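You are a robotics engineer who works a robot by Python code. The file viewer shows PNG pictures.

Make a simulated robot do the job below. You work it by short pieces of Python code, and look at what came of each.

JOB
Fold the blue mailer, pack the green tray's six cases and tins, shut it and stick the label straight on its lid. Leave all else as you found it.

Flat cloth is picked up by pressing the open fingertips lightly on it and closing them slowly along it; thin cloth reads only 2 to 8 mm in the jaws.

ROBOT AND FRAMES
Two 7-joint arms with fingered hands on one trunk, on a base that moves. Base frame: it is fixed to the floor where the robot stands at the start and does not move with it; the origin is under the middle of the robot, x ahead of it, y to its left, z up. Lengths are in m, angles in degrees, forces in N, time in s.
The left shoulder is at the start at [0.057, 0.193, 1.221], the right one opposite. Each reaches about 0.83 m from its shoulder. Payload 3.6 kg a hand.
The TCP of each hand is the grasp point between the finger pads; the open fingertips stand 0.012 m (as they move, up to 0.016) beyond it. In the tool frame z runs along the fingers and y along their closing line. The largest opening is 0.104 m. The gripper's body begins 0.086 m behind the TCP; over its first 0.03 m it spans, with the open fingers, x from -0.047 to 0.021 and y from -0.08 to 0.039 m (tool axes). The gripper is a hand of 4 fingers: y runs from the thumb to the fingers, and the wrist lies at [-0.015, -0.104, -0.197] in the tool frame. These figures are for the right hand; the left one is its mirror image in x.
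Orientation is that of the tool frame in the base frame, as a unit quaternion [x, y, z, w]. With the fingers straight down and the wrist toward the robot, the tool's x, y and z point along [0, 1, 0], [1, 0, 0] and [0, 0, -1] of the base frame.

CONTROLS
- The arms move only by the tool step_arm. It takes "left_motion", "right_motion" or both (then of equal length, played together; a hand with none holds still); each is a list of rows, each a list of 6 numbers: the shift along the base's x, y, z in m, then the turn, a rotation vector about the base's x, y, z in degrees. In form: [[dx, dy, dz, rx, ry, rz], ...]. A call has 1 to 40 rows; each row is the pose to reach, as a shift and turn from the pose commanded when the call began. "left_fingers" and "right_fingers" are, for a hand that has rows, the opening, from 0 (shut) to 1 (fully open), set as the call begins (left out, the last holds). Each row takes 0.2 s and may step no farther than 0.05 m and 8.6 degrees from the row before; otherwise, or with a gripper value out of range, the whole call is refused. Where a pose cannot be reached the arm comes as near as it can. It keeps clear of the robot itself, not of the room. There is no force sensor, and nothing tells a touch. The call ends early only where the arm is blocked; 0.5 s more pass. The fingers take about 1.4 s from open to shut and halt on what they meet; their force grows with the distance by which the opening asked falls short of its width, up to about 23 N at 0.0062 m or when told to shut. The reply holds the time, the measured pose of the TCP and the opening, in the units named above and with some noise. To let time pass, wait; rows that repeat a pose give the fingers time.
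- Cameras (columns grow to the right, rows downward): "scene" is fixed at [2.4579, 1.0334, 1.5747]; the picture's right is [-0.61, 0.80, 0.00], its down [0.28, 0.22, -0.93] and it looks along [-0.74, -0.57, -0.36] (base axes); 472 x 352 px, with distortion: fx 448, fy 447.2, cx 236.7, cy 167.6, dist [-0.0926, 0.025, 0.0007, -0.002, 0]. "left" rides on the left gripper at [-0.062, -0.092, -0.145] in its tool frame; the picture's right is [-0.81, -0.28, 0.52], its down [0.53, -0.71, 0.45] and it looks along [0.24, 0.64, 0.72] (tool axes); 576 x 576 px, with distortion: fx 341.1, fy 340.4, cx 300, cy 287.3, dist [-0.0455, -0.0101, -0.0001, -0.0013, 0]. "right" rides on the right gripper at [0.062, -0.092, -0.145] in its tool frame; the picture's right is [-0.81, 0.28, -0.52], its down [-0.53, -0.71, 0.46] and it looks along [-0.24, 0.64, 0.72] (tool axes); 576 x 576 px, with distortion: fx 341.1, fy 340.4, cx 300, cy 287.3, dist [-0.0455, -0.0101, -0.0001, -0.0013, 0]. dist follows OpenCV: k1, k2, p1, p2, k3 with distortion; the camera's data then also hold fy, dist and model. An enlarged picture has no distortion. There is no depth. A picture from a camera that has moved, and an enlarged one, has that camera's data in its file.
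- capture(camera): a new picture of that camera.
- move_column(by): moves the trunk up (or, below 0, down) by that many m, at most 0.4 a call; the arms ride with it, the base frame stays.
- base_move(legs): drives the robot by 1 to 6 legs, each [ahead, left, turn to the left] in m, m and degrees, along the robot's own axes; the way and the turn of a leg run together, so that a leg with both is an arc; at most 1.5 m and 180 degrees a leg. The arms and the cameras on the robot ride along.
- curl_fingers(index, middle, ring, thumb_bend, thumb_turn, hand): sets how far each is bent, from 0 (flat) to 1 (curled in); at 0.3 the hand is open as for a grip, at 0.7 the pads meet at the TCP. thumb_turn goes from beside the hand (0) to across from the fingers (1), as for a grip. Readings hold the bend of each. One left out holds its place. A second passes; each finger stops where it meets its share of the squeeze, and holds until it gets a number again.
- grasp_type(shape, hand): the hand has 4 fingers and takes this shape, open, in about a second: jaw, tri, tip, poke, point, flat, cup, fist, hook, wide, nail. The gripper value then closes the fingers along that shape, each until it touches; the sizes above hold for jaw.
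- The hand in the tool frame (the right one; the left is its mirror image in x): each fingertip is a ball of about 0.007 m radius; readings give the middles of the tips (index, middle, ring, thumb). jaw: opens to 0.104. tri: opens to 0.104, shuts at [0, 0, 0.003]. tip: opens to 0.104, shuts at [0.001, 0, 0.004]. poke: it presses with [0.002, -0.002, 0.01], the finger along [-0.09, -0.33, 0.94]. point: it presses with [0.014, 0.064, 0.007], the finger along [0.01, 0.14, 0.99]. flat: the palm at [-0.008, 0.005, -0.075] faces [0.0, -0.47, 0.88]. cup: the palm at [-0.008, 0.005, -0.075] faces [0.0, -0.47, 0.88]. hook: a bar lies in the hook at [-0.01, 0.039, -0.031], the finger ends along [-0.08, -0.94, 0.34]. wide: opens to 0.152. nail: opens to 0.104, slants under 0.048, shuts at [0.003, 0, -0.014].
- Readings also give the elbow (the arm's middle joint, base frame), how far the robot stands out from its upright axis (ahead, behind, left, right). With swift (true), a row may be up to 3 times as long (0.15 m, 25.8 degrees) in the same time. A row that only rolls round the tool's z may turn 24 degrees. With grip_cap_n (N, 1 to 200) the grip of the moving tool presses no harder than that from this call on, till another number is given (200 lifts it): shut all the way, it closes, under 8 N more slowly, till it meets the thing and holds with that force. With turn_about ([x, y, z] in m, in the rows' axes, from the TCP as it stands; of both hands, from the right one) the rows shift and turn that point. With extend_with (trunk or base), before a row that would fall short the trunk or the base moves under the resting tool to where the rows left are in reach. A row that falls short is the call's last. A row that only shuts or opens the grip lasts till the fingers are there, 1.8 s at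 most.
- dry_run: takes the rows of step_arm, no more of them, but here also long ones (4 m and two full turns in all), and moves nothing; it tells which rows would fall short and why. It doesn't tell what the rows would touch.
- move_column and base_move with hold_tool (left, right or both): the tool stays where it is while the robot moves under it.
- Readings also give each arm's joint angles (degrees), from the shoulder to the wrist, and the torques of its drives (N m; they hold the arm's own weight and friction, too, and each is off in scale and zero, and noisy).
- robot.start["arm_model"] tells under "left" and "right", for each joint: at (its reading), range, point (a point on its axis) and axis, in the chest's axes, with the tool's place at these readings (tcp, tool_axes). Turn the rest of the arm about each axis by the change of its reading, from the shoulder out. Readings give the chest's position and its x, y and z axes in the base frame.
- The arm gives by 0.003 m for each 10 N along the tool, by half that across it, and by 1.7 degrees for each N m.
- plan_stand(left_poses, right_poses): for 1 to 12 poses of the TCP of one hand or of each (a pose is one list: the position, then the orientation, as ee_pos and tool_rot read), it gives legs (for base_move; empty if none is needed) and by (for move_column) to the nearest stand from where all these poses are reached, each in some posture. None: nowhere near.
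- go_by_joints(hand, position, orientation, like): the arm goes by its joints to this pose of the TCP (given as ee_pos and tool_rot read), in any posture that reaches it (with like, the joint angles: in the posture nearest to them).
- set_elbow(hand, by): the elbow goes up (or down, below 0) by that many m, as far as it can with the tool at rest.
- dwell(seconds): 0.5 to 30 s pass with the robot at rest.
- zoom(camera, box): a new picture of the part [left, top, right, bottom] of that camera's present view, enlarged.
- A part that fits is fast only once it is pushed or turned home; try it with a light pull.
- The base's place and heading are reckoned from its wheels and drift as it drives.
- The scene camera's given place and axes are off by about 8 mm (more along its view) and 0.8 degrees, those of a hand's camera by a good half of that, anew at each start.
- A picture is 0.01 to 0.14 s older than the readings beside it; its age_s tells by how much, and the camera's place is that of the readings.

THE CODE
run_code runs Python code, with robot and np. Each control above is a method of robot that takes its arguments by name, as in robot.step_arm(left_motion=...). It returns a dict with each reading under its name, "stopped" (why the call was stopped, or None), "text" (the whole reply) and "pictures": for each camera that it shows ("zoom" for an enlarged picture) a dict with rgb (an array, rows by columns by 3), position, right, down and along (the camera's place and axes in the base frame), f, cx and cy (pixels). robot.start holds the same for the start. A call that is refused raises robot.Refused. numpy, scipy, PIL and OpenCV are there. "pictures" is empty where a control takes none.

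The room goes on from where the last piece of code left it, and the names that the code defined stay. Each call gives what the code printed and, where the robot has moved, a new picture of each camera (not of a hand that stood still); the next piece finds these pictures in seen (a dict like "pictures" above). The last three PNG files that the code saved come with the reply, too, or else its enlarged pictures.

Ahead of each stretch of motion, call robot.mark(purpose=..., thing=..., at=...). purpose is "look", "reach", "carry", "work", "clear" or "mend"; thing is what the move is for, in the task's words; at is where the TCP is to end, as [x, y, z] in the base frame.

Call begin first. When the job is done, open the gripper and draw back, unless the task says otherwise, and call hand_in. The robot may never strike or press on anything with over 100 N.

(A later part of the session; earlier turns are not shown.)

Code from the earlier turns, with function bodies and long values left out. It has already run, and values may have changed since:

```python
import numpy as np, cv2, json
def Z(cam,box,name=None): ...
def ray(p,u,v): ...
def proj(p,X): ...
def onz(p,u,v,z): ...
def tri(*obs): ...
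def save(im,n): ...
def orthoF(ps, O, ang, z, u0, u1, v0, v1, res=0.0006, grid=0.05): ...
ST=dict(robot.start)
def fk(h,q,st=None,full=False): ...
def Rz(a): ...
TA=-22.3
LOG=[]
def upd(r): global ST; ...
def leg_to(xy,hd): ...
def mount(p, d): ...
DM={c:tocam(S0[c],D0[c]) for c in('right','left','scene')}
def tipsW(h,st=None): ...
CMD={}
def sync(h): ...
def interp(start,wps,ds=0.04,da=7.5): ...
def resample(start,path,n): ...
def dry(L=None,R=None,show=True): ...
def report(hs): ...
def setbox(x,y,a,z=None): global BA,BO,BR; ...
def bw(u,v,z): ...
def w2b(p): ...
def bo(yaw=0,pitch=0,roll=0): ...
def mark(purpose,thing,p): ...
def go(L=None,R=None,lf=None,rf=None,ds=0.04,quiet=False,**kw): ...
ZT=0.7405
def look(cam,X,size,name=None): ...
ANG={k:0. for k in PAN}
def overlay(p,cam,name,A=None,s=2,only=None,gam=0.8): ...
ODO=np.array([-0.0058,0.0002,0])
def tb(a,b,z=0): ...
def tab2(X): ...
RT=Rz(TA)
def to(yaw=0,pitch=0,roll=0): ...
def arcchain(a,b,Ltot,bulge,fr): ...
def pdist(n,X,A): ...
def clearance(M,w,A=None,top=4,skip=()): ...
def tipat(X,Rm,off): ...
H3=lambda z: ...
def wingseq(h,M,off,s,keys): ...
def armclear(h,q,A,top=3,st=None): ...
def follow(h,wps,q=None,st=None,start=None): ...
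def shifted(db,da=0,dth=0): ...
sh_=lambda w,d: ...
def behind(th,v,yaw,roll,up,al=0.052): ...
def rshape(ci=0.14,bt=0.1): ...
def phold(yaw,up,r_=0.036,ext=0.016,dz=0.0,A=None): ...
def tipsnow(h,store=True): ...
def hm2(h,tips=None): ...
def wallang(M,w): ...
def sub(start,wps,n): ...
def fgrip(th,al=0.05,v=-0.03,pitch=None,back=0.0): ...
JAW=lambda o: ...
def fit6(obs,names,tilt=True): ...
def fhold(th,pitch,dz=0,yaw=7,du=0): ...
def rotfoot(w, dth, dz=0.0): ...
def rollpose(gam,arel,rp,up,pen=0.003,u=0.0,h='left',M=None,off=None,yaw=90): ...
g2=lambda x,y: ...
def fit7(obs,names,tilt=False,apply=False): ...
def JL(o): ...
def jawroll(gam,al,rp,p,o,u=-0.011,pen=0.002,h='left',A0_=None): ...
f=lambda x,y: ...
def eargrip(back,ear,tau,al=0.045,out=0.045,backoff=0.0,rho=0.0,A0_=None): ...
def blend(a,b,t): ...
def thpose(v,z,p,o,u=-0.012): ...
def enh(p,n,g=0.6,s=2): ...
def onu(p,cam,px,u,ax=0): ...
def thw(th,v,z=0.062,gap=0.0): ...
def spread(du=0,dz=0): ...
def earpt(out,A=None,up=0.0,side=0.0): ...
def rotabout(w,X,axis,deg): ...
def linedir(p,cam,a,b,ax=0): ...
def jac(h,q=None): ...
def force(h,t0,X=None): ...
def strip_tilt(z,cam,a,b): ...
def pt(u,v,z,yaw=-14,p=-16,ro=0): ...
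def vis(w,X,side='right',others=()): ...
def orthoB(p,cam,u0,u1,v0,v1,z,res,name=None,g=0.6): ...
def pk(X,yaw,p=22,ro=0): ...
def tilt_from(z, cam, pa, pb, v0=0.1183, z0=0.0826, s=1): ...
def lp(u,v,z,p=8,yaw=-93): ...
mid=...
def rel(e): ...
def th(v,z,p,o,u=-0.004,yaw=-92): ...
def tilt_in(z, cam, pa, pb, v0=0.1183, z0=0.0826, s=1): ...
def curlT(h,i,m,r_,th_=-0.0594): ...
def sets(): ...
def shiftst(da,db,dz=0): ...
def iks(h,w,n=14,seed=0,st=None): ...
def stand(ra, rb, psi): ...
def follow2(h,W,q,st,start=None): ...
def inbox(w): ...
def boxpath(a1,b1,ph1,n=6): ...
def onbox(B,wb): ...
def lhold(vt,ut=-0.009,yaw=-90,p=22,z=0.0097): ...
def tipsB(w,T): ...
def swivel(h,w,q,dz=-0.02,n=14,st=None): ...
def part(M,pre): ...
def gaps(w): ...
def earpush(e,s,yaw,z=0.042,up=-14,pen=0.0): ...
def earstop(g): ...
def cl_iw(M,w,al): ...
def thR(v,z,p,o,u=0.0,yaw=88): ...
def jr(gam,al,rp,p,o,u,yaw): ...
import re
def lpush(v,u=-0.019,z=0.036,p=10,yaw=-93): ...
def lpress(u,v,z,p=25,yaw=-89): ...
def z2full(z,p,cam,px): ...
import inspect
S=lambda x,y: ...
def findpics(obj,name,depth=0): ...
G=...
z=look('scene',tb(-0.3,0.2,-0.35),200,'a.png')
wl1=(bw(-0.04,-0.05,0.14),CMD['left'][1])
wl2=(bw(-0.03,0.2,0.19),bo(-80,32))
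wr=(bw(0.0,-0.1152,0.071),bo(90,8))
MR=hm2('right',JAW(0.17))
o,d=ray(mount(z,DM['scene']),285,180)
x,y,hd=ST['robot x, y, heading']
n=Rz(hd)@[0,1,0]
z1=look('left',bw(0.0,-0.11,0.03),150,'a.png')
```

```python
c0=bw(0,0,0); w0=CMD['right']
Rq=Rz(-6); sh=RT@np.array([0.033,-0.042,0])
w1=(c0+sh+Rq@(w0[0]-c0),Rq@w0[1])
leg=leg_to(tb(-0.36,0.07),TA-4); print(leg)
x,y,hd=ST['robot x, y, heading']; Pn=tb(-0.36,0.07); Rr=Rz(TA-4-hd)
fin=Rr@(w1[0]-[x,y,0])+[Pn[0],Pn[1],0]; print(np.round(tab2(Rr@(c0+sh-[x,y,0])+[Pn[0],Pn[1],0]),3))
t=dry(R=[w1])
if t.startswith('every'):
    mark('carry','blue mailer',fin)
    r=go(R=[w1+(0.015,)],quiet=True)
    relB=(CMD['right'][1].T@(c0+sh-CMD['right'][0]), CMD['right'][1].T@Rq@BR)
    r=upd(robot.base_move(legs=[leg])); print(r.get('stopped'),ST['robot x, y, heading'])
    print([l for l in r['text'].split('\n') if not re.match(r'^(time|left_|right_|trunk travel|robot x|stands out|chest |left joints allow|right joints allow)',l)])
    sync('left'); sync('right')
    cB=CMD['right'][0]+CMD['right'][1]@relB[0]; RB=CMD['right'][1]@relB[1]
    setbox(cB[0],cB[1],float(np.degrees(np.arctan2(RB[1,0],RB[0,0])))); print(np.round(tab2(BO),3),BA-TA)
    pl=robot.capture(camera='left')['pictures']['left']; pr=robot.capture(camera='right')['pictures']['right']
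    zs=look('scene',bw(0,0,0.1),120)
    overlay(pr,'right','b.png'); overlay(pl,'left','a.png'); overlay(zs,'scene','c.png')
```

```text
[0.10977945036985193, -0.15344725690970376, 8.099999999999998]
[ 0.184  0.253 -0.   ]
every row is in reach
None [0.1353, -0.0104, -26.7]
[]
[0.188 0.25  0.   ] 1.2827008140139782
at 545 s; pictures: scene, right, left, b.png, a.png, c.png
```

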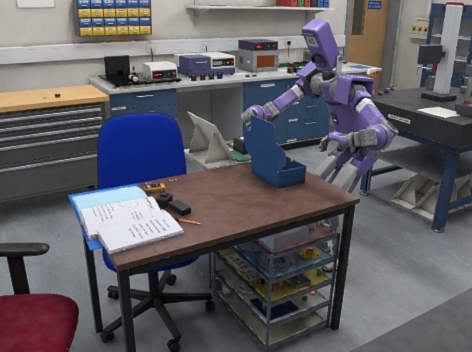

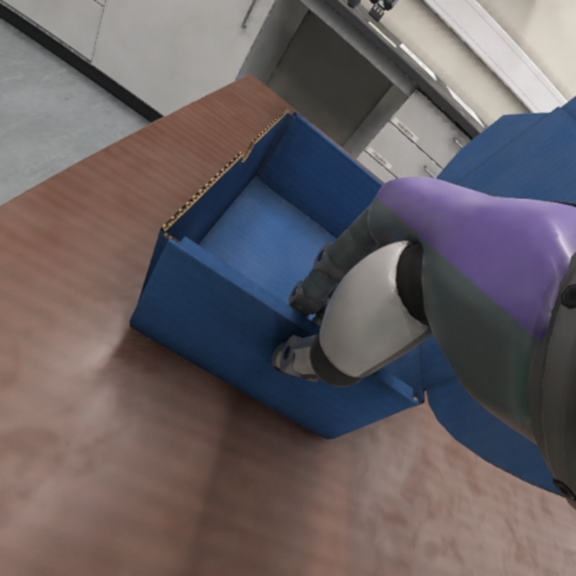

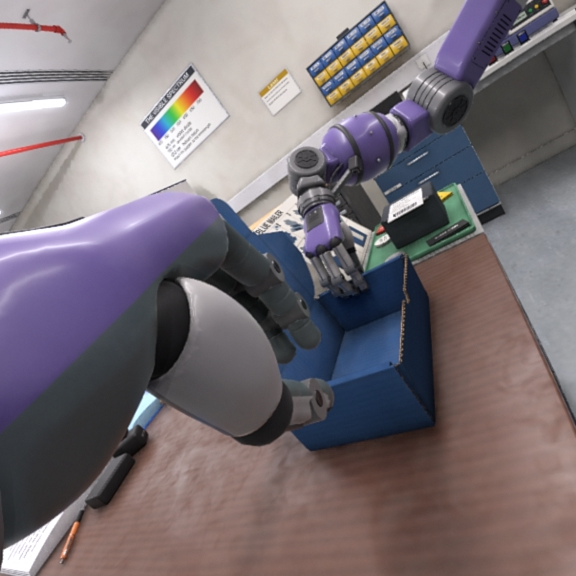

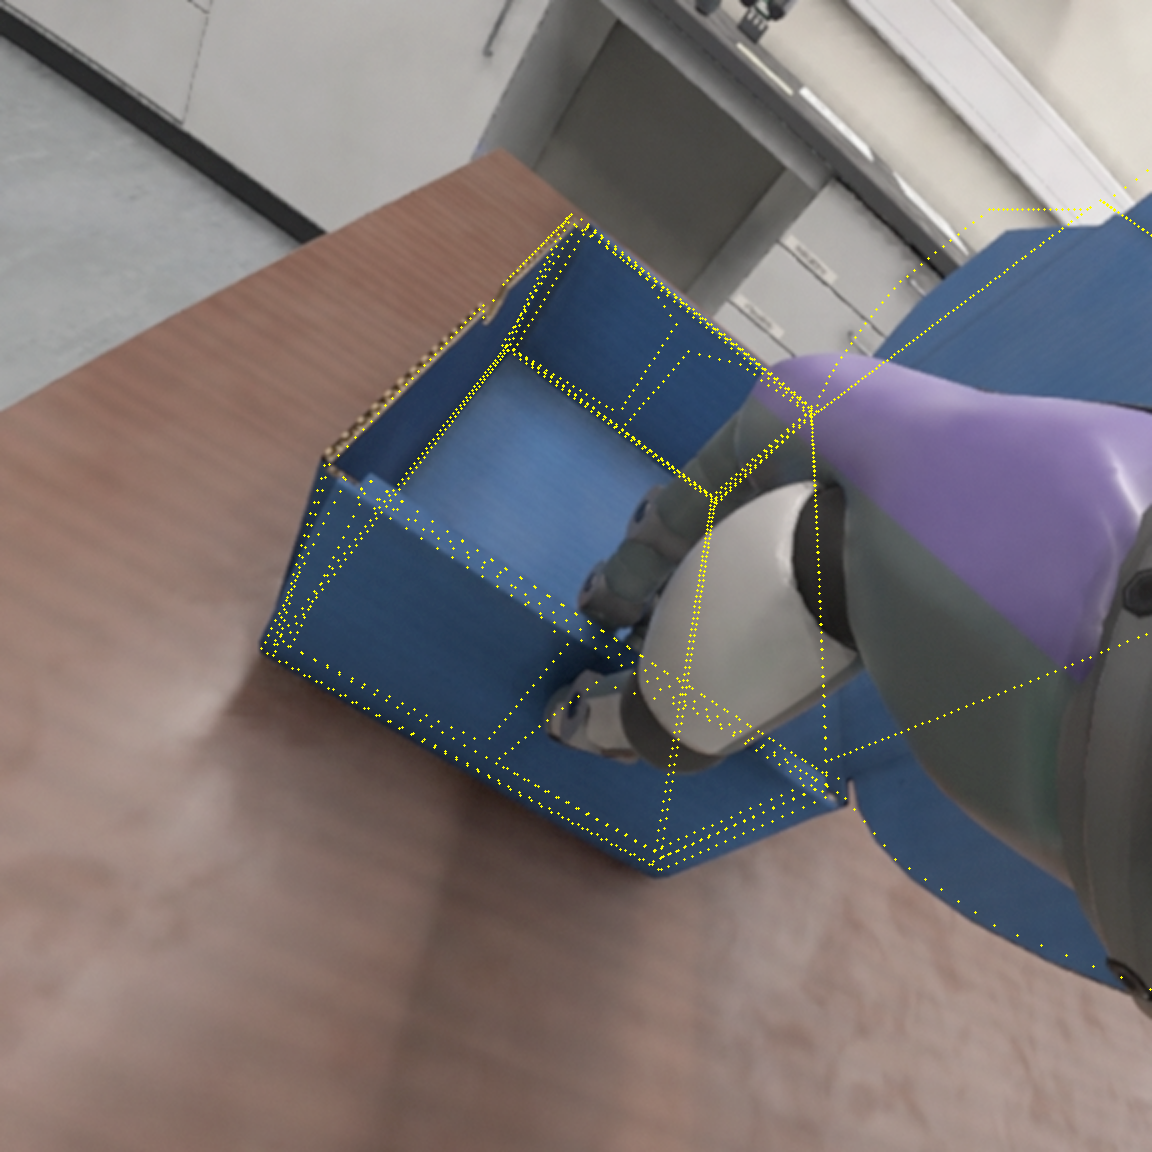

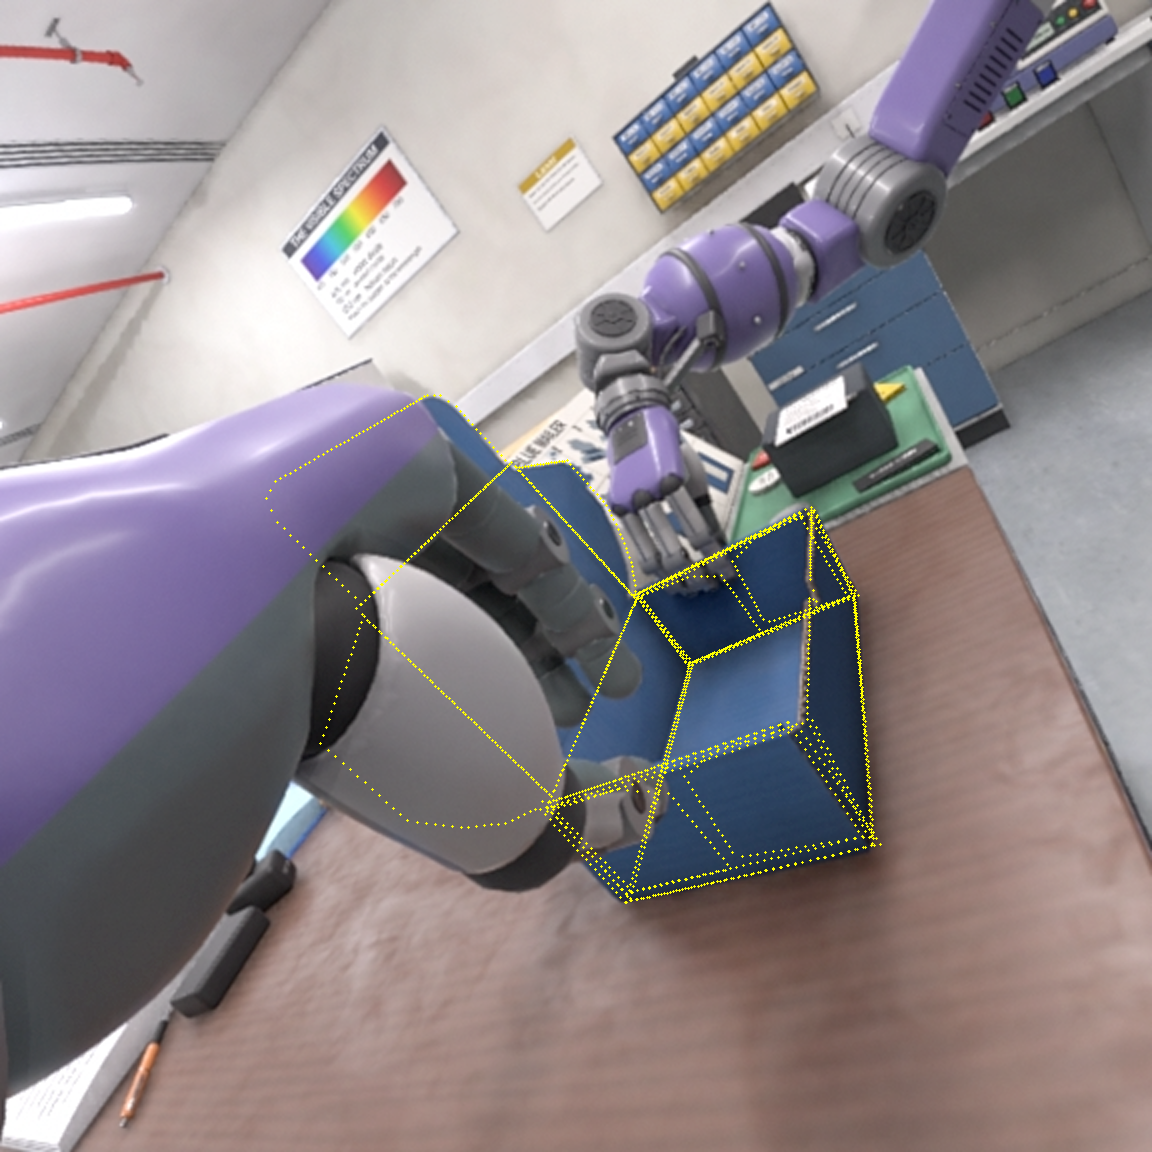

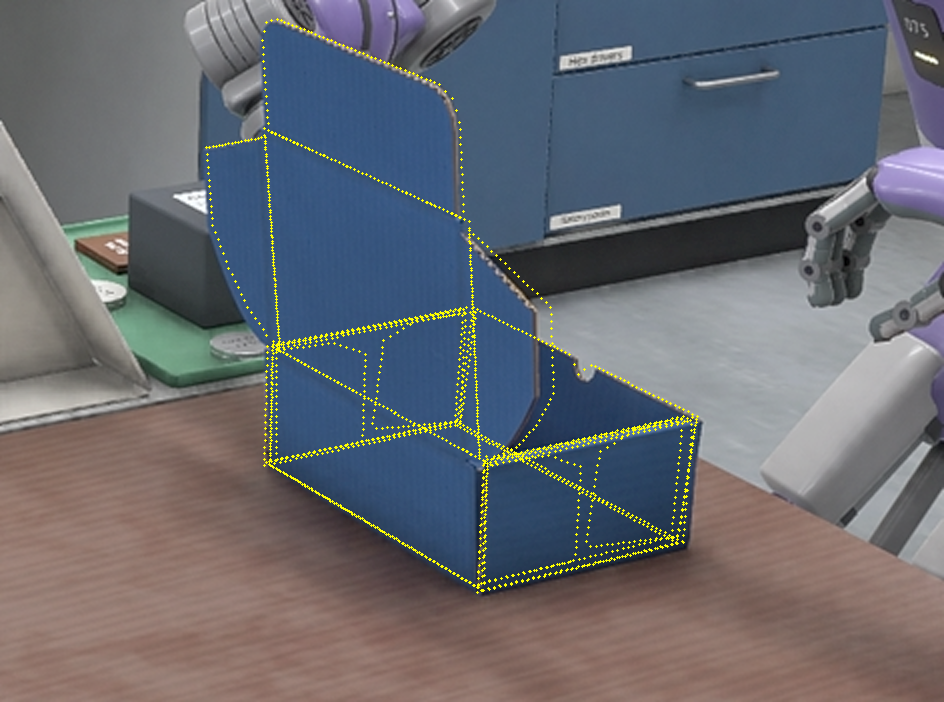

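```python
zt=look('left',tb(0.12,-0.17,0.02),135,'a.png'); enh(zt,'a.png',0.9)
Ot=tb(0,0)
im1=orthoF(mount(zt,DM['left']),Ot[:2],TA,ZT+0.008,-0.05,0.32,-0.42,0.08,res=0.0005); save(im1,'b.png')
im2=orthoF(mount(globals()['z'] if False else look('scene',tb(0.13,-0.19,0.02),78),DM['scene']),(Ot-ODO)[:2],TA,ZT+0.008,-0.05,0.32,-0.42,0.08,res=0.0005); save(im2,'c.png')
```

```text
at 545 s; pictures: a.png, b.png, c.png
```

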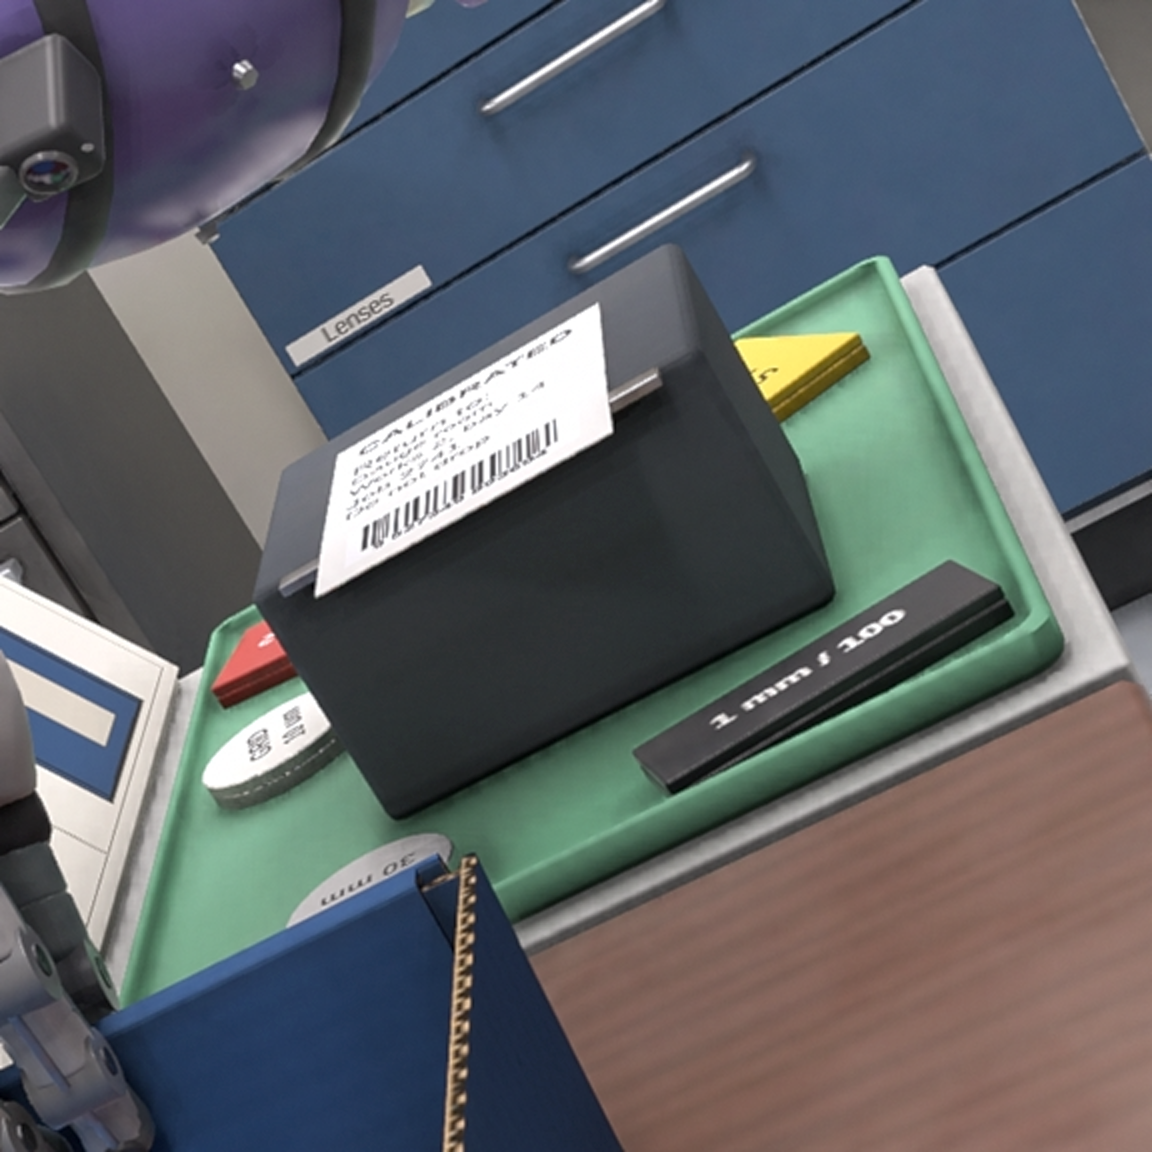

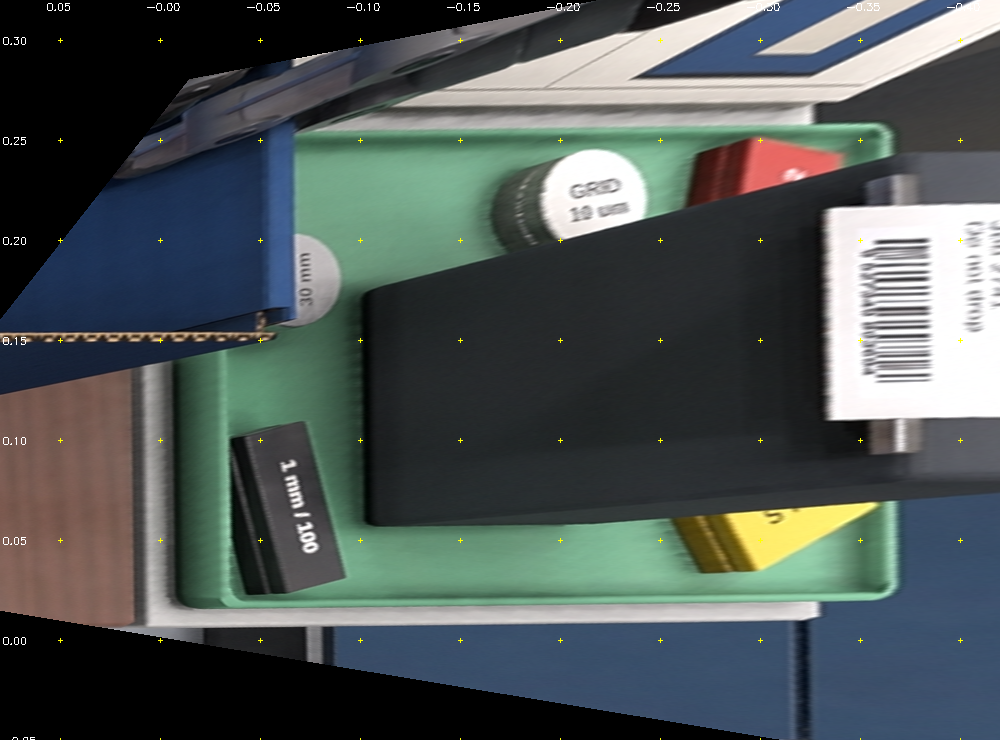

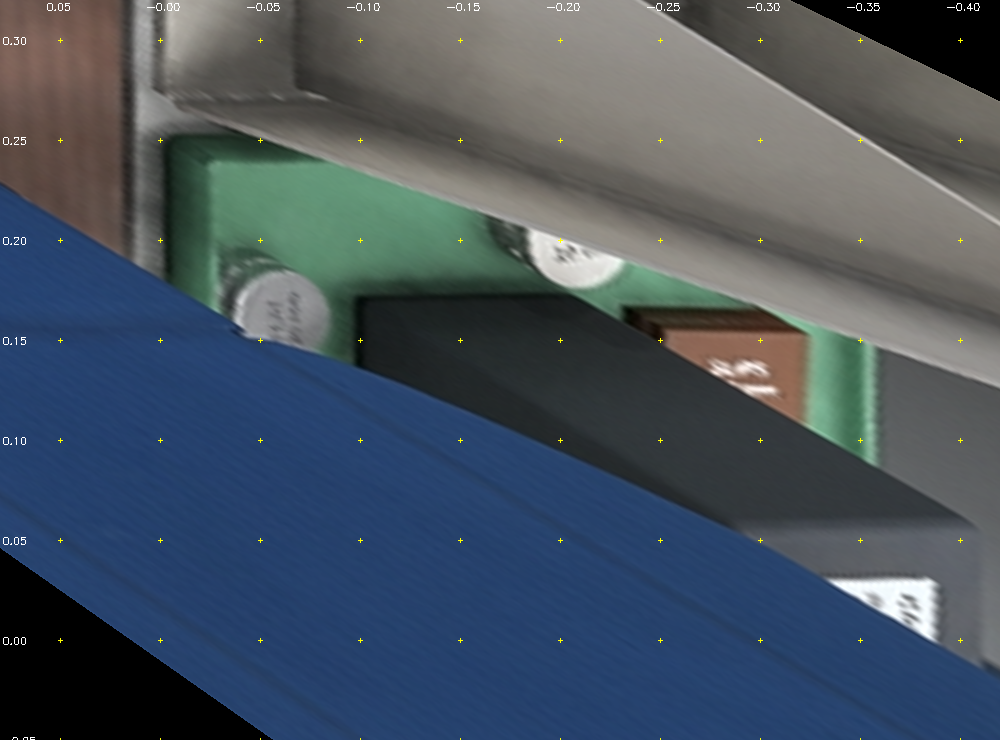

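```python
seen_=set()
for t in LOG:
    t=t if isinstance(t,str) else str(t)
    for h in('left','right'):
        m=re.search(h+r'_shape: (\w+)',t)
        if m and m.group(1) not in('jaw',):
            o=re.search(h+r'_opening: (\S+)',t); ft=re.search(h+r'_fingertips: (.*)',t); b=re.search(h+r'_bend: (.*)',t)
            key=(h,m.group(1),round(float(o.group(1)),2) if o else None)
            if key not in seen_ and m.group(1) in('nail','tip','tri'): seen_.add(key); print(key,ft.group(1),b.group(1))
print(np.round(tab2(np.array(zt['position'])),3), zt['f'])
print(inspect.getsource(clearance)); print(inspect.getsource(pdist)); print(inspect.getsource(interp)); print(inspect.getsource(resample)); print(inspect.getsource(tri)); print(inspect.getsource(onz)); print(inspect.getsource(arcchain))
```

```text
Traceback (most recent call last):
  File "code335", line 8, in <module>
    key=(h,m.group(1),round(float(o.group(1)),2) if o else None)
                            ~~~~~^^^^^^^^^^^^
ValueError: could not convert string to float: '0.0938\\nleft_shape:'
at 545 s; pictures: none, as the robot has not moved
```

```python
seen_=set()
for t in LOG:
    t=(t if isinstance(t,str) else str(t)).replace('\\n','\n')
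    for h in('left','right'):
        m=re.search(h+r'_shape: (\w+)',t)
        if m and m.group(1) not in('jaw',):
            o=re.search(h+r'_opening: ([\d.]+)',t); ft=re.search(h+r'_fingertips: (.*)',t); b=re.search(h+r'_bend: (.*)',t)
            key=(h,m.group(1),round(float(o.group(1)),2) if o else None)
            if key not in seen_ and m.group(1) in('nail','tip','tri'): seen_.add(key); print(key,ft.group(1),b.group(1))
print(np.round(tab2(np.array(zt['position'])),3), zt['f'])
```

```text
('left', 'nail', 0.09) [[-0.0003, 0.058, 0.0029], [0.0085, -0.0036, -0.0421], [0.0248, -0.0071, -0.0516], [-0.0004, -0.0588, 0.002]] [0.31, 0.9, 0.93, 0.34, 0.97]
('left', 'nail', 0.04) [[-0.0019, 0.0255, -0.014], [0.0091, -0.0045, -0.0464], [0.0246, -0.0068, -0.0562], [-0.0018, -0.0279, -0.0147]] [0.67, 0.93, 0.95, 0.42, 1.0]
[-0.013  0.613  0.265] 1405.0
at 545 s; pictures: none, as the robot has not moved
```

```python
ENV={'disp':([0.056,-0.210,0],[0.174,-0.102,0.0815]),'label':([0.076,-0.185,0.081],[0.152,-0.071,0.085]),
     'rimL':([0.016,-0.031,0],[0.257,-0.026,0.010]),'rimR':([0.016,-0.350,0],[0.257,-0.345,0.010]),'rimF':([0.016,-0.35,0],[0.021,-0.026,0.010]),'rimB':([0.252,-0.35,0],[0.257,-0.026,0.010])}
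def envclear(M,w,top=4):
    nm,Pp,r=M; X=np.array([tab2(x) for x in Pp@w[1].T+w[0]]); out=[]
    for n,(lo,hi) in ENV.items():
        d=np.linalg.norm(np.maximum(0,np.maximum(np.array(lo)-X,X-np.array(hi))),axis=1)-r; i=np.argmin(d); out.append((int(round(d[i]*1000)),n,nm[i]))
    e=np.array([0.125,0.225]); L_=np.linalg.norm(e); e=e/L_; Y=X[:,[0,2]]-[0.265,0]; t=np.clip(Y@e,0,L_)
    d=np.hypot(np.linalg.norm(Y-t[:,None]*e,axis=1),np.maximum(0,np.maximum(X[:,1]+0.02,-0.33-X[:,1])))-r; i=np.argmin(d); out.append((int(round(d[i]*1000)),'easel',nm[i]))
    return sorted(out)[:top]
TIP=lambda w:[[0.001,0.007+w/2,0.004],[-0.009,-0.004,-0.044],[-0.025,-0.007,-0.053],[0,-0.008-w/2,0.003]]
TC=np.array([0.0005,0,0.0035])
def gp(a,b,z,yaw,roll,pitch=0): return tipat(tb(a,b,z),to(yaw,pitch,roll),TC)
for n,a,b,y,ro,w in[('black',0.055,-0.064,105,-35,0.04),('black',0.05,-0.064,105,-45,0.04),('black',0.055,-0.064,100,-45,0.04),('flat',0.178,-0.062,-20,-30,0.058),('flat',0.178,-0.062,-30,-20,0.058),('flat',0.178,-0.062,0,-30,0.058),('grid',0.214,-0.197,90,0,0.058),('grid',0.214,-0.197,75,-5,0.058),('red',0.213,-0.29,78,-15,0.052),('brown',0.14,-0.275,0,0,0.062),('yellow',0.068,-0.295,28,0,0.055)]:
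    g=gp(a,b,0.0105,y,ro); q,e,an=follow('right',[(tb(0.05,-0.05,0.2),g[1]),g])[-1]
    print(n,y,ro,envclear(hm2('right',TIP(w)),g),np.round(q).tolist(),round(e,1),round(an,1),np.round(tab2(fk('right',q,None,full=True)[2][3]),2))
```

```text
black 105 -35 [(-8, 'disp', 'thumb6'), (-3, 'rimL', 'index7'), (9, 'rimF', 'index6'), (23, 'label', 'ring7')] [45.0, 54.0, -38.0, 121.0, -105.0, 49.0, 97.0] 0.0 0.0 [-0.24 -0.37  0.19]
black 105 -45 [(-4, 'disp', 'thumb6'), (-4, 'rimL', 'index7'), (3, 'rimF', 'index6'), (36, 'label', 'ring7')] [38.0, 58.0, -38.0, 124.0, -107.0, 35.0, 89.0] 0.0 0.0 [-0.27 -0.38  0.2 ]
black 100 -45 [(-6, 'disp', 'thumb6'), (-4, 'rimL', 'index7'), (9, 'rimF', 'index6'), (32, 'label', 'ring7')] [39.0, 58.0, -40.0, 126.0, -117.0, 33.0, 101.0] 0.0 0.0 [-0.27 -0.38  0.2 ]
flat -20 -30 [(6, 'rimL', 'thumb6'), (20, 'rimB', 'index6'), (22, 'label', 'ringT'), (26, 'disp', 'ring5')] [52.0, 14.0, -7.0, 101.0, -162.0, 85.0, 170.0] 108.6 41.4 [-0.17 -0.21  0.1 ]
flat -30 -20 [(4, 'rimL', 'thumb6'), (14, 'label', 'ringT'), (15, 'disp', 'ring5'), (23, 'rimB', 'index6')] [40.0, 3.0, 9.0, 108.0, -162.0, 77.0, 170.0] 112.7 42.7 [-0.22 -0.15  0.07]
flat 0 -30 [(17, 'rimL', 'index6'), (19, 'label', 'ringT'), (20, 'rimB', 'index6'), (29, 'disp', 'ring6')] [55.0, 17.0, -18.0, 102.0, -162.0, 84.0, 170.0] 75.3 28.8 [-0.16 -0.22  0.11]
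grid 90 0 [(20, 'disp', 'palm'), (29, 'rimB', 'ring5'), (35, 'easel', 'ring5'), (40, 'label', 'palm')] [89.0, 29.0, -43.0, 44.0, -93.0, 88.0, 88.0] 0.0 0.0 [-0.06 -0.28  0.24]
grid 75 -5 [(9, 'disp', 'thumb1'), (21, 'rimB', 'index7'), (34, 'easel', 'ring4'), (36, 'label', 'palm')] [78.0, 37.0, -38.0, 66.0, -96.0, 76.0, 107.0] 0.0 0.0 [-0.1  -0.31  0.21]
red 78 -15 [(11, 'rimR', 'thumb6'), (25, 'rimB', 'indexT'), (33, 'disp', 'index2'), (40, 'easel', 'indexT')] [75.0, 44.0, -33.0, 61.0, -91.0, 74.0, 88.0] 0.0 0.0 [-0.13 -0.34  0.22]
brown 0 0 [(44, 'disp', 'palm'), (48, 'rimR', 'ring5'), (55, 'rimB', 'index6'), (66, 'rimF', 'thumb6')] [43.0, 13.0, 16.0, 107.0, -159.0, 86.0, 165.0] 0.0 0.0 [-0.21 -0.21  0.09]
yellow 28 0 [(7, 'rimF', 'thumb6'), (24, 'rimR', 'thumb6'), (48, 'disp', 'index3'), (75, 'label', 'index2')] [35.0, 23.0, 23.0, 108.0, -131.0, 92.0, 140.0] 0.0 0.0 [-0.26 -0.26  0.1 ]
at 545 s; pictures: none, as the robot has not moved
```

```python
w0=CMD['right']; w1=(w0[0]+[0,0,0.035],w0[1]); pre=gp(0.005,-0.068,0.075,103,-40)
mid=blend(w1,pre,0.5); mid=(mid[0]+[0,0,0.03],mid[1])
for w in(w1,mid,pre): print(np.round(tab2(w[0]),3),envclear(hm2('right',JAW(0.3)),w,2),clearance(hm2('right',JAW(0.3)),w,ANG,2))
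print(envclear(hm2('right',TIP(0.104)),pre))
t=dry(R=[w1,mid,pre])
if t.startswith('every'):
    mark('clear','blue mailer',w1[0])
    r=go(R=[w0,(w0[0]+[0,0,0.004],w0[1]),w1+(0.02,)],rf=0.25,quiet=True)
    mark('reach','black case',tb(0.05,-0.068,0.012))
    r=go(R=[mid,pre],quiet=True)
    r=upd(robot.grasp_type(shape='tip',hand='right')); report(['right'])
    pr=robot.capture(camera='right')['pictures']['right']; enh(pr,'a.png',0.7)
    zt2=look('left',tb(0.12,-0.12,0.02),135,'b.png'); enh(zt2,'b.png',0.8)
```

```text
Traceback (most recent call last):
  File "code338", line 2, in <module>
    mid=blend(w1,pre,0.5); mid=(mid[0]+[0,0,0.03],mid[1])
  File "code137", line 5, in blend
    rv=Rot.from_matrix(b@a.T).as_rotvec(); return Rot.from_rotvec(rv*t).as_matrix()@a
                         ^^^
AttributeError: 'tuple' object has no attribute 'T'
at 545 s; pictures: none, as the robot has not moved
```

```python
def pbl(a,b,t,dz=0): return (a[0]*(1-t)+b[0]*t+[0,0,dz],blend(a[1],b[1],t))
w0=CMD['right']; w1=(w0[0]+[0,0,0.035],w0[1]); pre=gp(0.005,-0.068,0.075,103,-40)
mid=pbl(w1,pre,0.5,0.03)
ok=True
for w in(w1,pbl(w1,mid,0.5),mid,pbl(mid,pre,0.5),pre):
    e1=envclear(hm2('right',JAW(0.3)),w,2); e2=clearance(hm2('right',JAW(0.3)),w,ANG,2); print(np.round(tab2(w[0]),3),e1,e2); ok&=e1[0][0]>5 and e2[0][0]>5
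print(envclear(hm2('right',TIP(0.104)),pre))
t=dry(R=[w1,mid,pre])
if ok and t.startswith('every'):
    mark('clear','blue mailer',w1[0])
    r=go(R=[w0,(w0[0]+[0,0,0.004],w0[1]),w1+(0.02,)],rf=0.25,quiet=True)
    mark('reach','black case',tb(0.05,-0.068,0.012))
    r=go(R=[mid,pre],quiet=True)
    r=upd(robot.grasp_type(shape='tip',hand='right')); report(['right'])
    pr=robot.capture(camera='right')['pictures']['right']; enh(pr,'a.png',0.7)
    zt2=look('left',tb(0.12,-0.12,0.02),135,'b.png'); enh(zt2,'b.png',0.8)
```

```text
[0.191 0.135 0.105] [(135, 'easel', 'wrist'), (152, 'rimL', 'thumb6')] [(16.7, 'owR', 'thumbT'), (16.9, 'stR', 'thumbT')]
[0.144 0.084 0.113] [(114, 'label', 'thumb5'), (123, 'rimL', 'thumb6')] [(28.4, 'stR', 'indexT'), (28.6, 'owR', 'indexT')]
[0.097 0.033 0.122] [(73, 'label', 'thumb6'), (101, 'disp', 'thumb5')] [(69.4, 'owR', 'middle7'), (70.5, 'stR', 'middle7')]
[ 0.05  -0.018  0.1  ] [(28, 'label', 'thumb6'), (47, 'disp', 'thumb5')] [(87.8, 'table', 'indexT'), (115.5, 'owR', 'ring6')]
[ 0.003 -0.068  0.078] [(40, 'disp', 'thumbT'), (58, 'rimF', 'indexT')] [(64.8, 'table', 'indexT'), (179.0, 'efR', 'ring6')]
[(30, 'disp', 'thumbT'), (51, 'label', 'thumbT'), (59, 'rimF', 'thumbT'), (63, 'rimL', 'indexT')]
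every row is in reach
right t 550.0 box [-0.189  -0.3112  0.0819] err mm [3.2 2.7 3.9] deg [-0.   0.2  0.2] open 0.0943 bend [0.31, 0.91, 0.94, 0.33, 0.98]
   q [41.2, 68.5, -36.0, 140.1, -112.0, 39.6, 112.2] tau [6.98, 6.58, 4.97, 3.68, 0.05, -0.77, 0.04]
   tips [[0.0005, 0.0579, 0.0031], [-0.0094, -0.0031, -0.0439], [-0.025, -0.008, -0.0539], [-0.0007, -0.0586, 0.0022]]
at 550 s; pictures: scene, right, a.png, b.png
```

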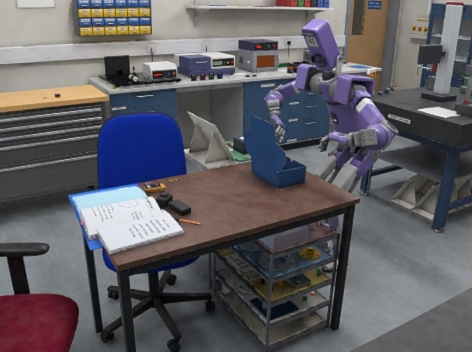

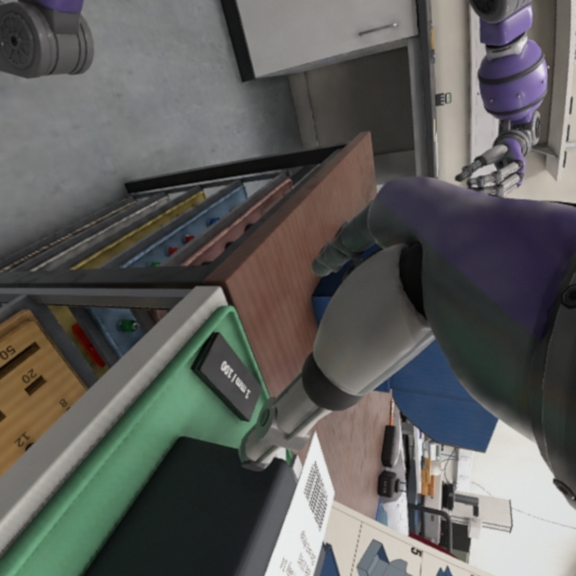

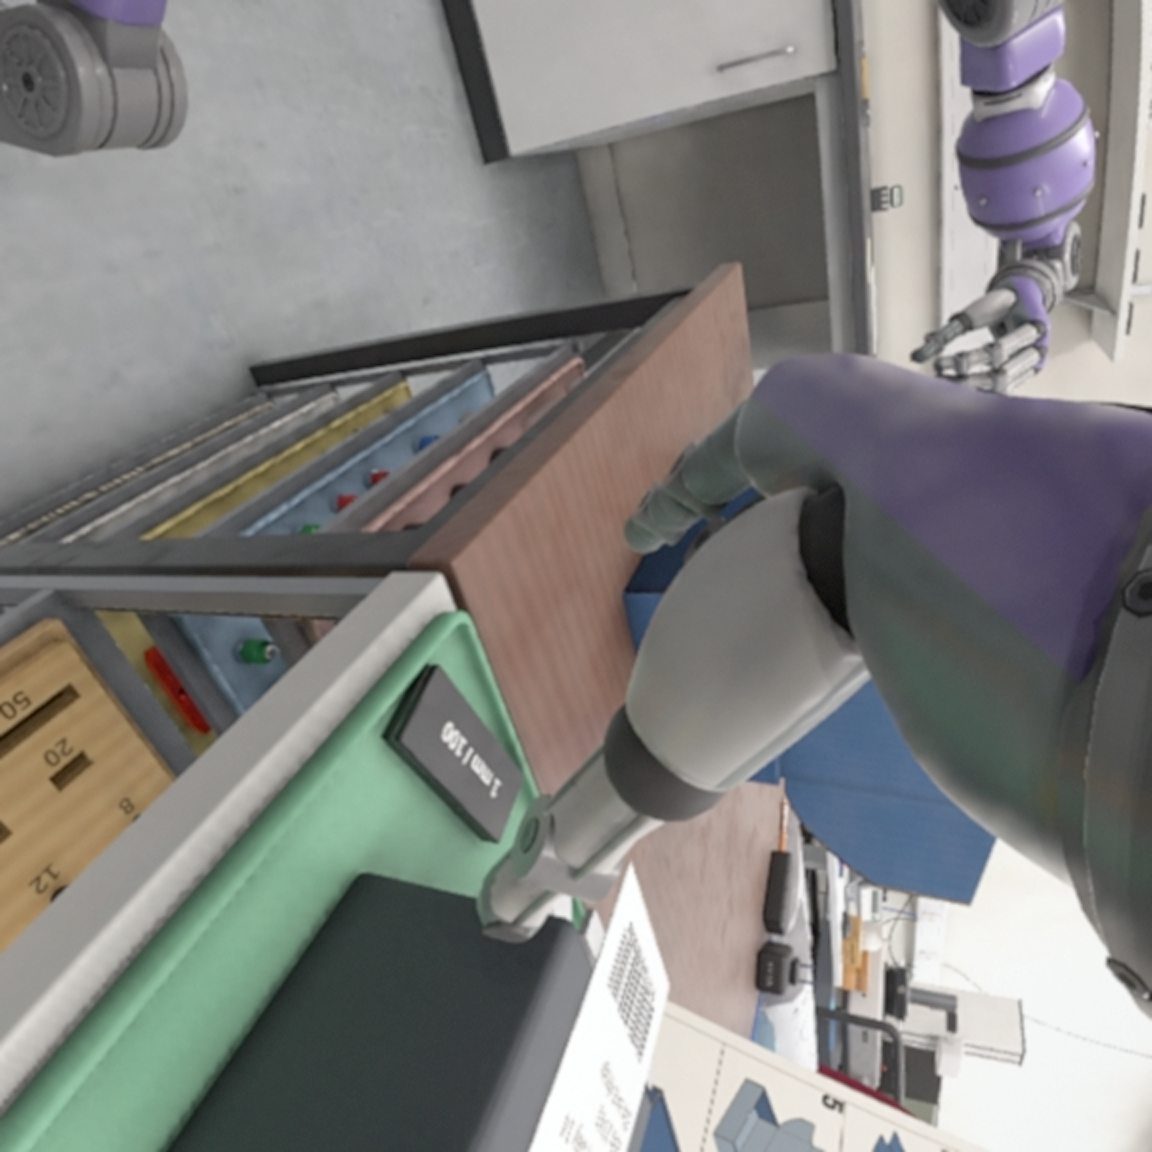

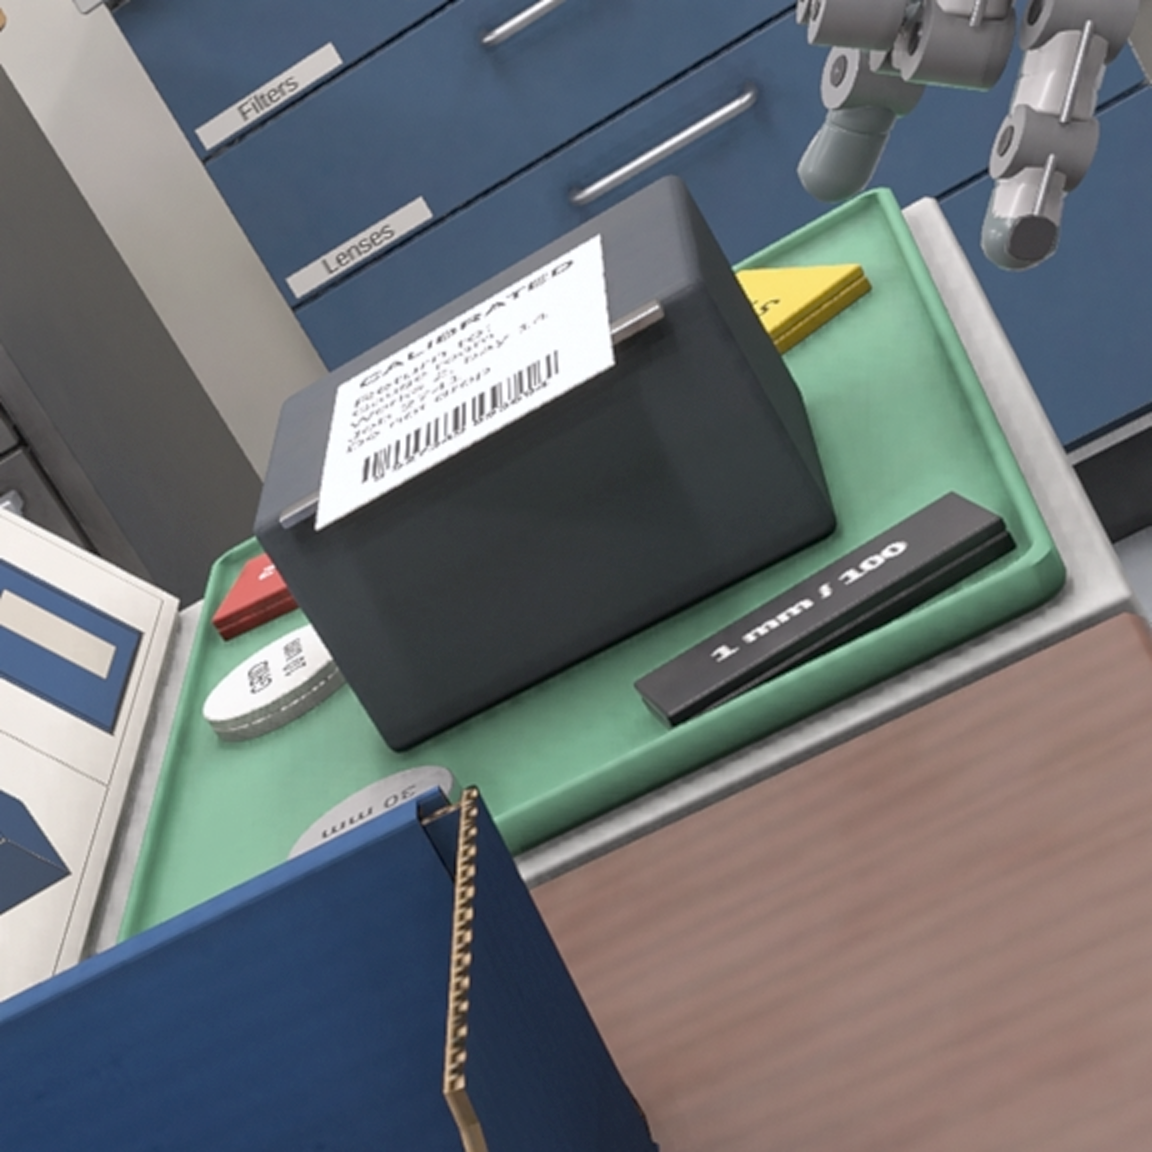

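```python
zr=Z('right',[160,280,360,480]); enh(zr,'a.png',0.7)
```

```text
at 550 s; pictures: a.png
```

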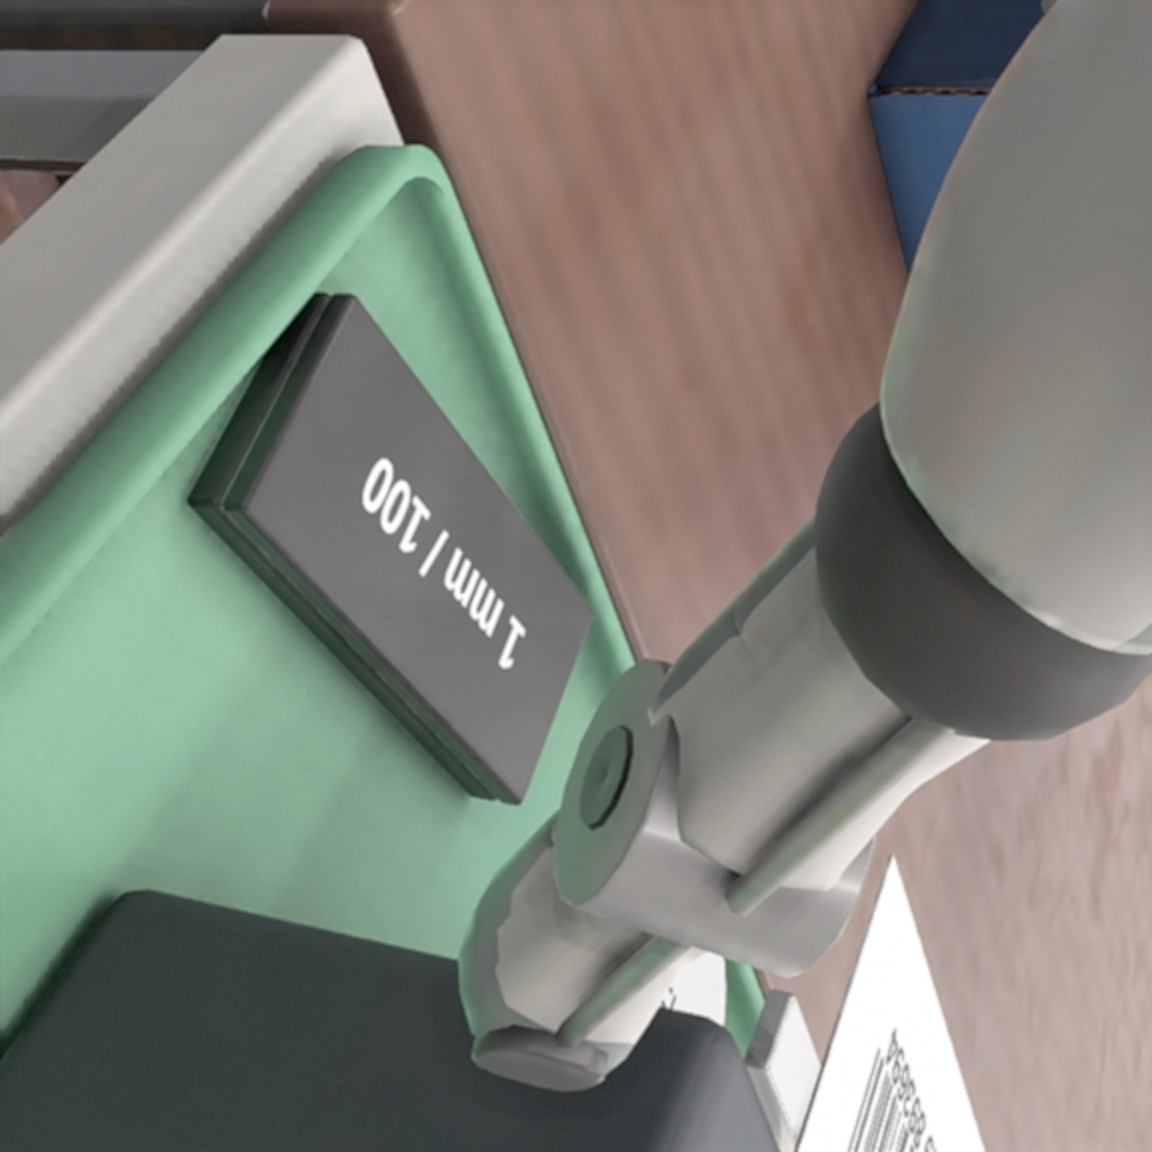

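```python
A_=mount(zr,DM['right']); B_=mount(zt2,DM['left']); C_=mount(pr,DM['right'])
def T2(name,*o):
    X,e=tri(*[(p,)+tuple(f(x,y)) for p,x,y in o]); print(name,np.round(tab2(X),4),e); return tab2(X)
k1=T2('near-left top',(A_,354,297),(B_,1005,521))
k2=T2('near-right top',(A_,240,509),(B_,953,491))
k3=T2('far-right top',(A_,520,802),(B_,633,681))
k4=T2('far-left top',(A_,593,612),(B_,668,716))
T2('disp near-left bottom',(A_,122,893),(B_,836,526))
T2('label near-left',(A_,893,853),(B_,615,362))
T2('label far-left',(C_,669,990),(B_,316,529))
T2('rim corner top',(A_,435,165),(B_,1050,550))
T2('bar near',(A_,790,995),(B_,661,303))
T2('table corner',(A_,400,5),(B_,1130,615))
print(np.round(tab2(tipsW('right')[0]),4),np.round(tab2(tipsW('right')[3]),4))
print('tips in left cam',np.round(proj(B_,tipsW('right')[[0,3]])*2), 'in right',np.round(proj(A_,tipsW('right')[[3]])*2))
for nm,px in[('near-right bottom',(190,502)),('far-right bottom',(470,797))]:
    k=k2 if nm[0]=='n' else k3
    o,d=ray(A_,*f(*px)); o=tab2(o); d=RT.T@d; t=((k[:2]-o[:2])@d[:2])/(d[:2]@d[:2]); print(nm,np.round(o+d*t,4))
```

```text
near-left top [ 0.0232 -0.0479  0.0133] [0.0007, 0.0007]
near-right top [ 0.0303 -0.0769  0.0139] [0.0002, 0.0002]
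far-right top [ 0.1068 -0.0565  0.0142] [0.0002, 0.0002]
far-left top [ 0.0997 -0.0283  0.0139] [0.0002, 0.0002]
disp near-left bottom [ 0.0575 -0.1075  0.0078] [0.0, 0.0]
label near-left [ 0.0778 -0.0728  0.0805] [0.0003, 0.0003]
label far-left [ 0.1545 -0.0731  0.0802] [0.0003, 0.0003]
rim corner top [ 0.0186 -0.0252  0.0125] [0.002, 0.002]
bar near [ 0.0658 -0.098   0.0805] [0.0, 0.0]
table corner [ 0.009  -0.004  -0.0007] [0.0, 0.0]
[-0.0053 -0.0089  0.0792] [ 0.0215 -0.1222  0.0806]
tips in left cam [[1025.  238.]
 [ 838.  171.]] in right [[556. 936.]]
near-right bottom [ 0.0303 -0.0769  0.007 ]
far-right bottom [ 0.1071 -0.0569  0.006 ]
at 550 s; pictures: none, as the robot has not moved
```

```python
ENV.update(disp=([0.056,-0.212,0],[0.176,-0.105,0.079]),label=([0.078,-0.186,0.079],[0.1545,-0.072,0.082]),rimL=([0.016,-0.0265,0],[0.257,-0.022,0.0135]),rimF=([0.016,-0.35,0],[0.0205,-0.022,0.0135]),rimR=([0.016,-0.350,0],[0.257,-0.345,0.0135]),rimB=([0.252,-0.35,0],[0.257,-0.022,0.0135]))
ZF=0.006
sync('right')
e=np.array([np.cos(np.radians(14.7)),np.sin(np.radians(14.7))]); n_=np.array([-e[1],e[0]])
c=np.array([0.0268,-0.0624])+e*0.017-n_*0.001
g=gp(c[0],c[1],ZF+0.0078,104.7,-38); g1=gp(c[0]-0.003,c[1],ZF+0.022,104.7,-38)
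print(envclear(hm2('right',TIP(0.037)),g),envclear(hm2('right',TIP(0.037)),g1))
t=dry(R=[g1,g])
if t.startswith('every'):
    r=go(R=[g1+(0.015,)],rf=0.37)
    print(np.round([tab2(x) for x in tipsW('right')[[0,3]]],4), 'aim',np.round(c+n_*0.026,4),np.round(c-n_*0.026,4))
    zr=look('right',g[0],200); enh(zr,'a.png',0.7)
    zl=look('left',g[0],96); enh(zl,'b.png',0.8)
```

```text
[(-4, 'rimL', 'index7'), (2, 'rimF', 'index7'), (6, 'disp', 'thumb6'), (36, 'label', 'ring7')] [(8, 'disp', 'thumb6'), (9, 'rimL', 'indexT'), (11, 'rimF', 'index7'), (37, 'label', 'ring6')]
every row is in reach
right t 551.6 box [-0.1589 -0.3058  0.0278] err mm [-2.5  0.1 -3.3] deg [ 0.2 -0.3 -0.1] open 0.041 bend [0.56, 0.93, 0.95, 0.53, 1.0]
   q [44.9, 60.1, -42.3, 127.6, -108.5, 40.6, 100.9] tau [7.49, 5.98, 5.32, 4.2, 0.12, -0.66, 0.05]
   tips [[-0.0005, 0.0254, 0.0039], [-0.0088, -0.0037, -0.0487], [-0.0251, -0.007, -0.0558], [0.0004, -0.0308, 0.0027]]
[[ 0.0326 -0.0342  0.0251]
 [ 0.0454 -0.0889  0.0254]] aim [ 0.0369 -0.0339] [ 0.0501 -0.0842]
at 552 s; pictures: scene, right, a.png, b.png
```

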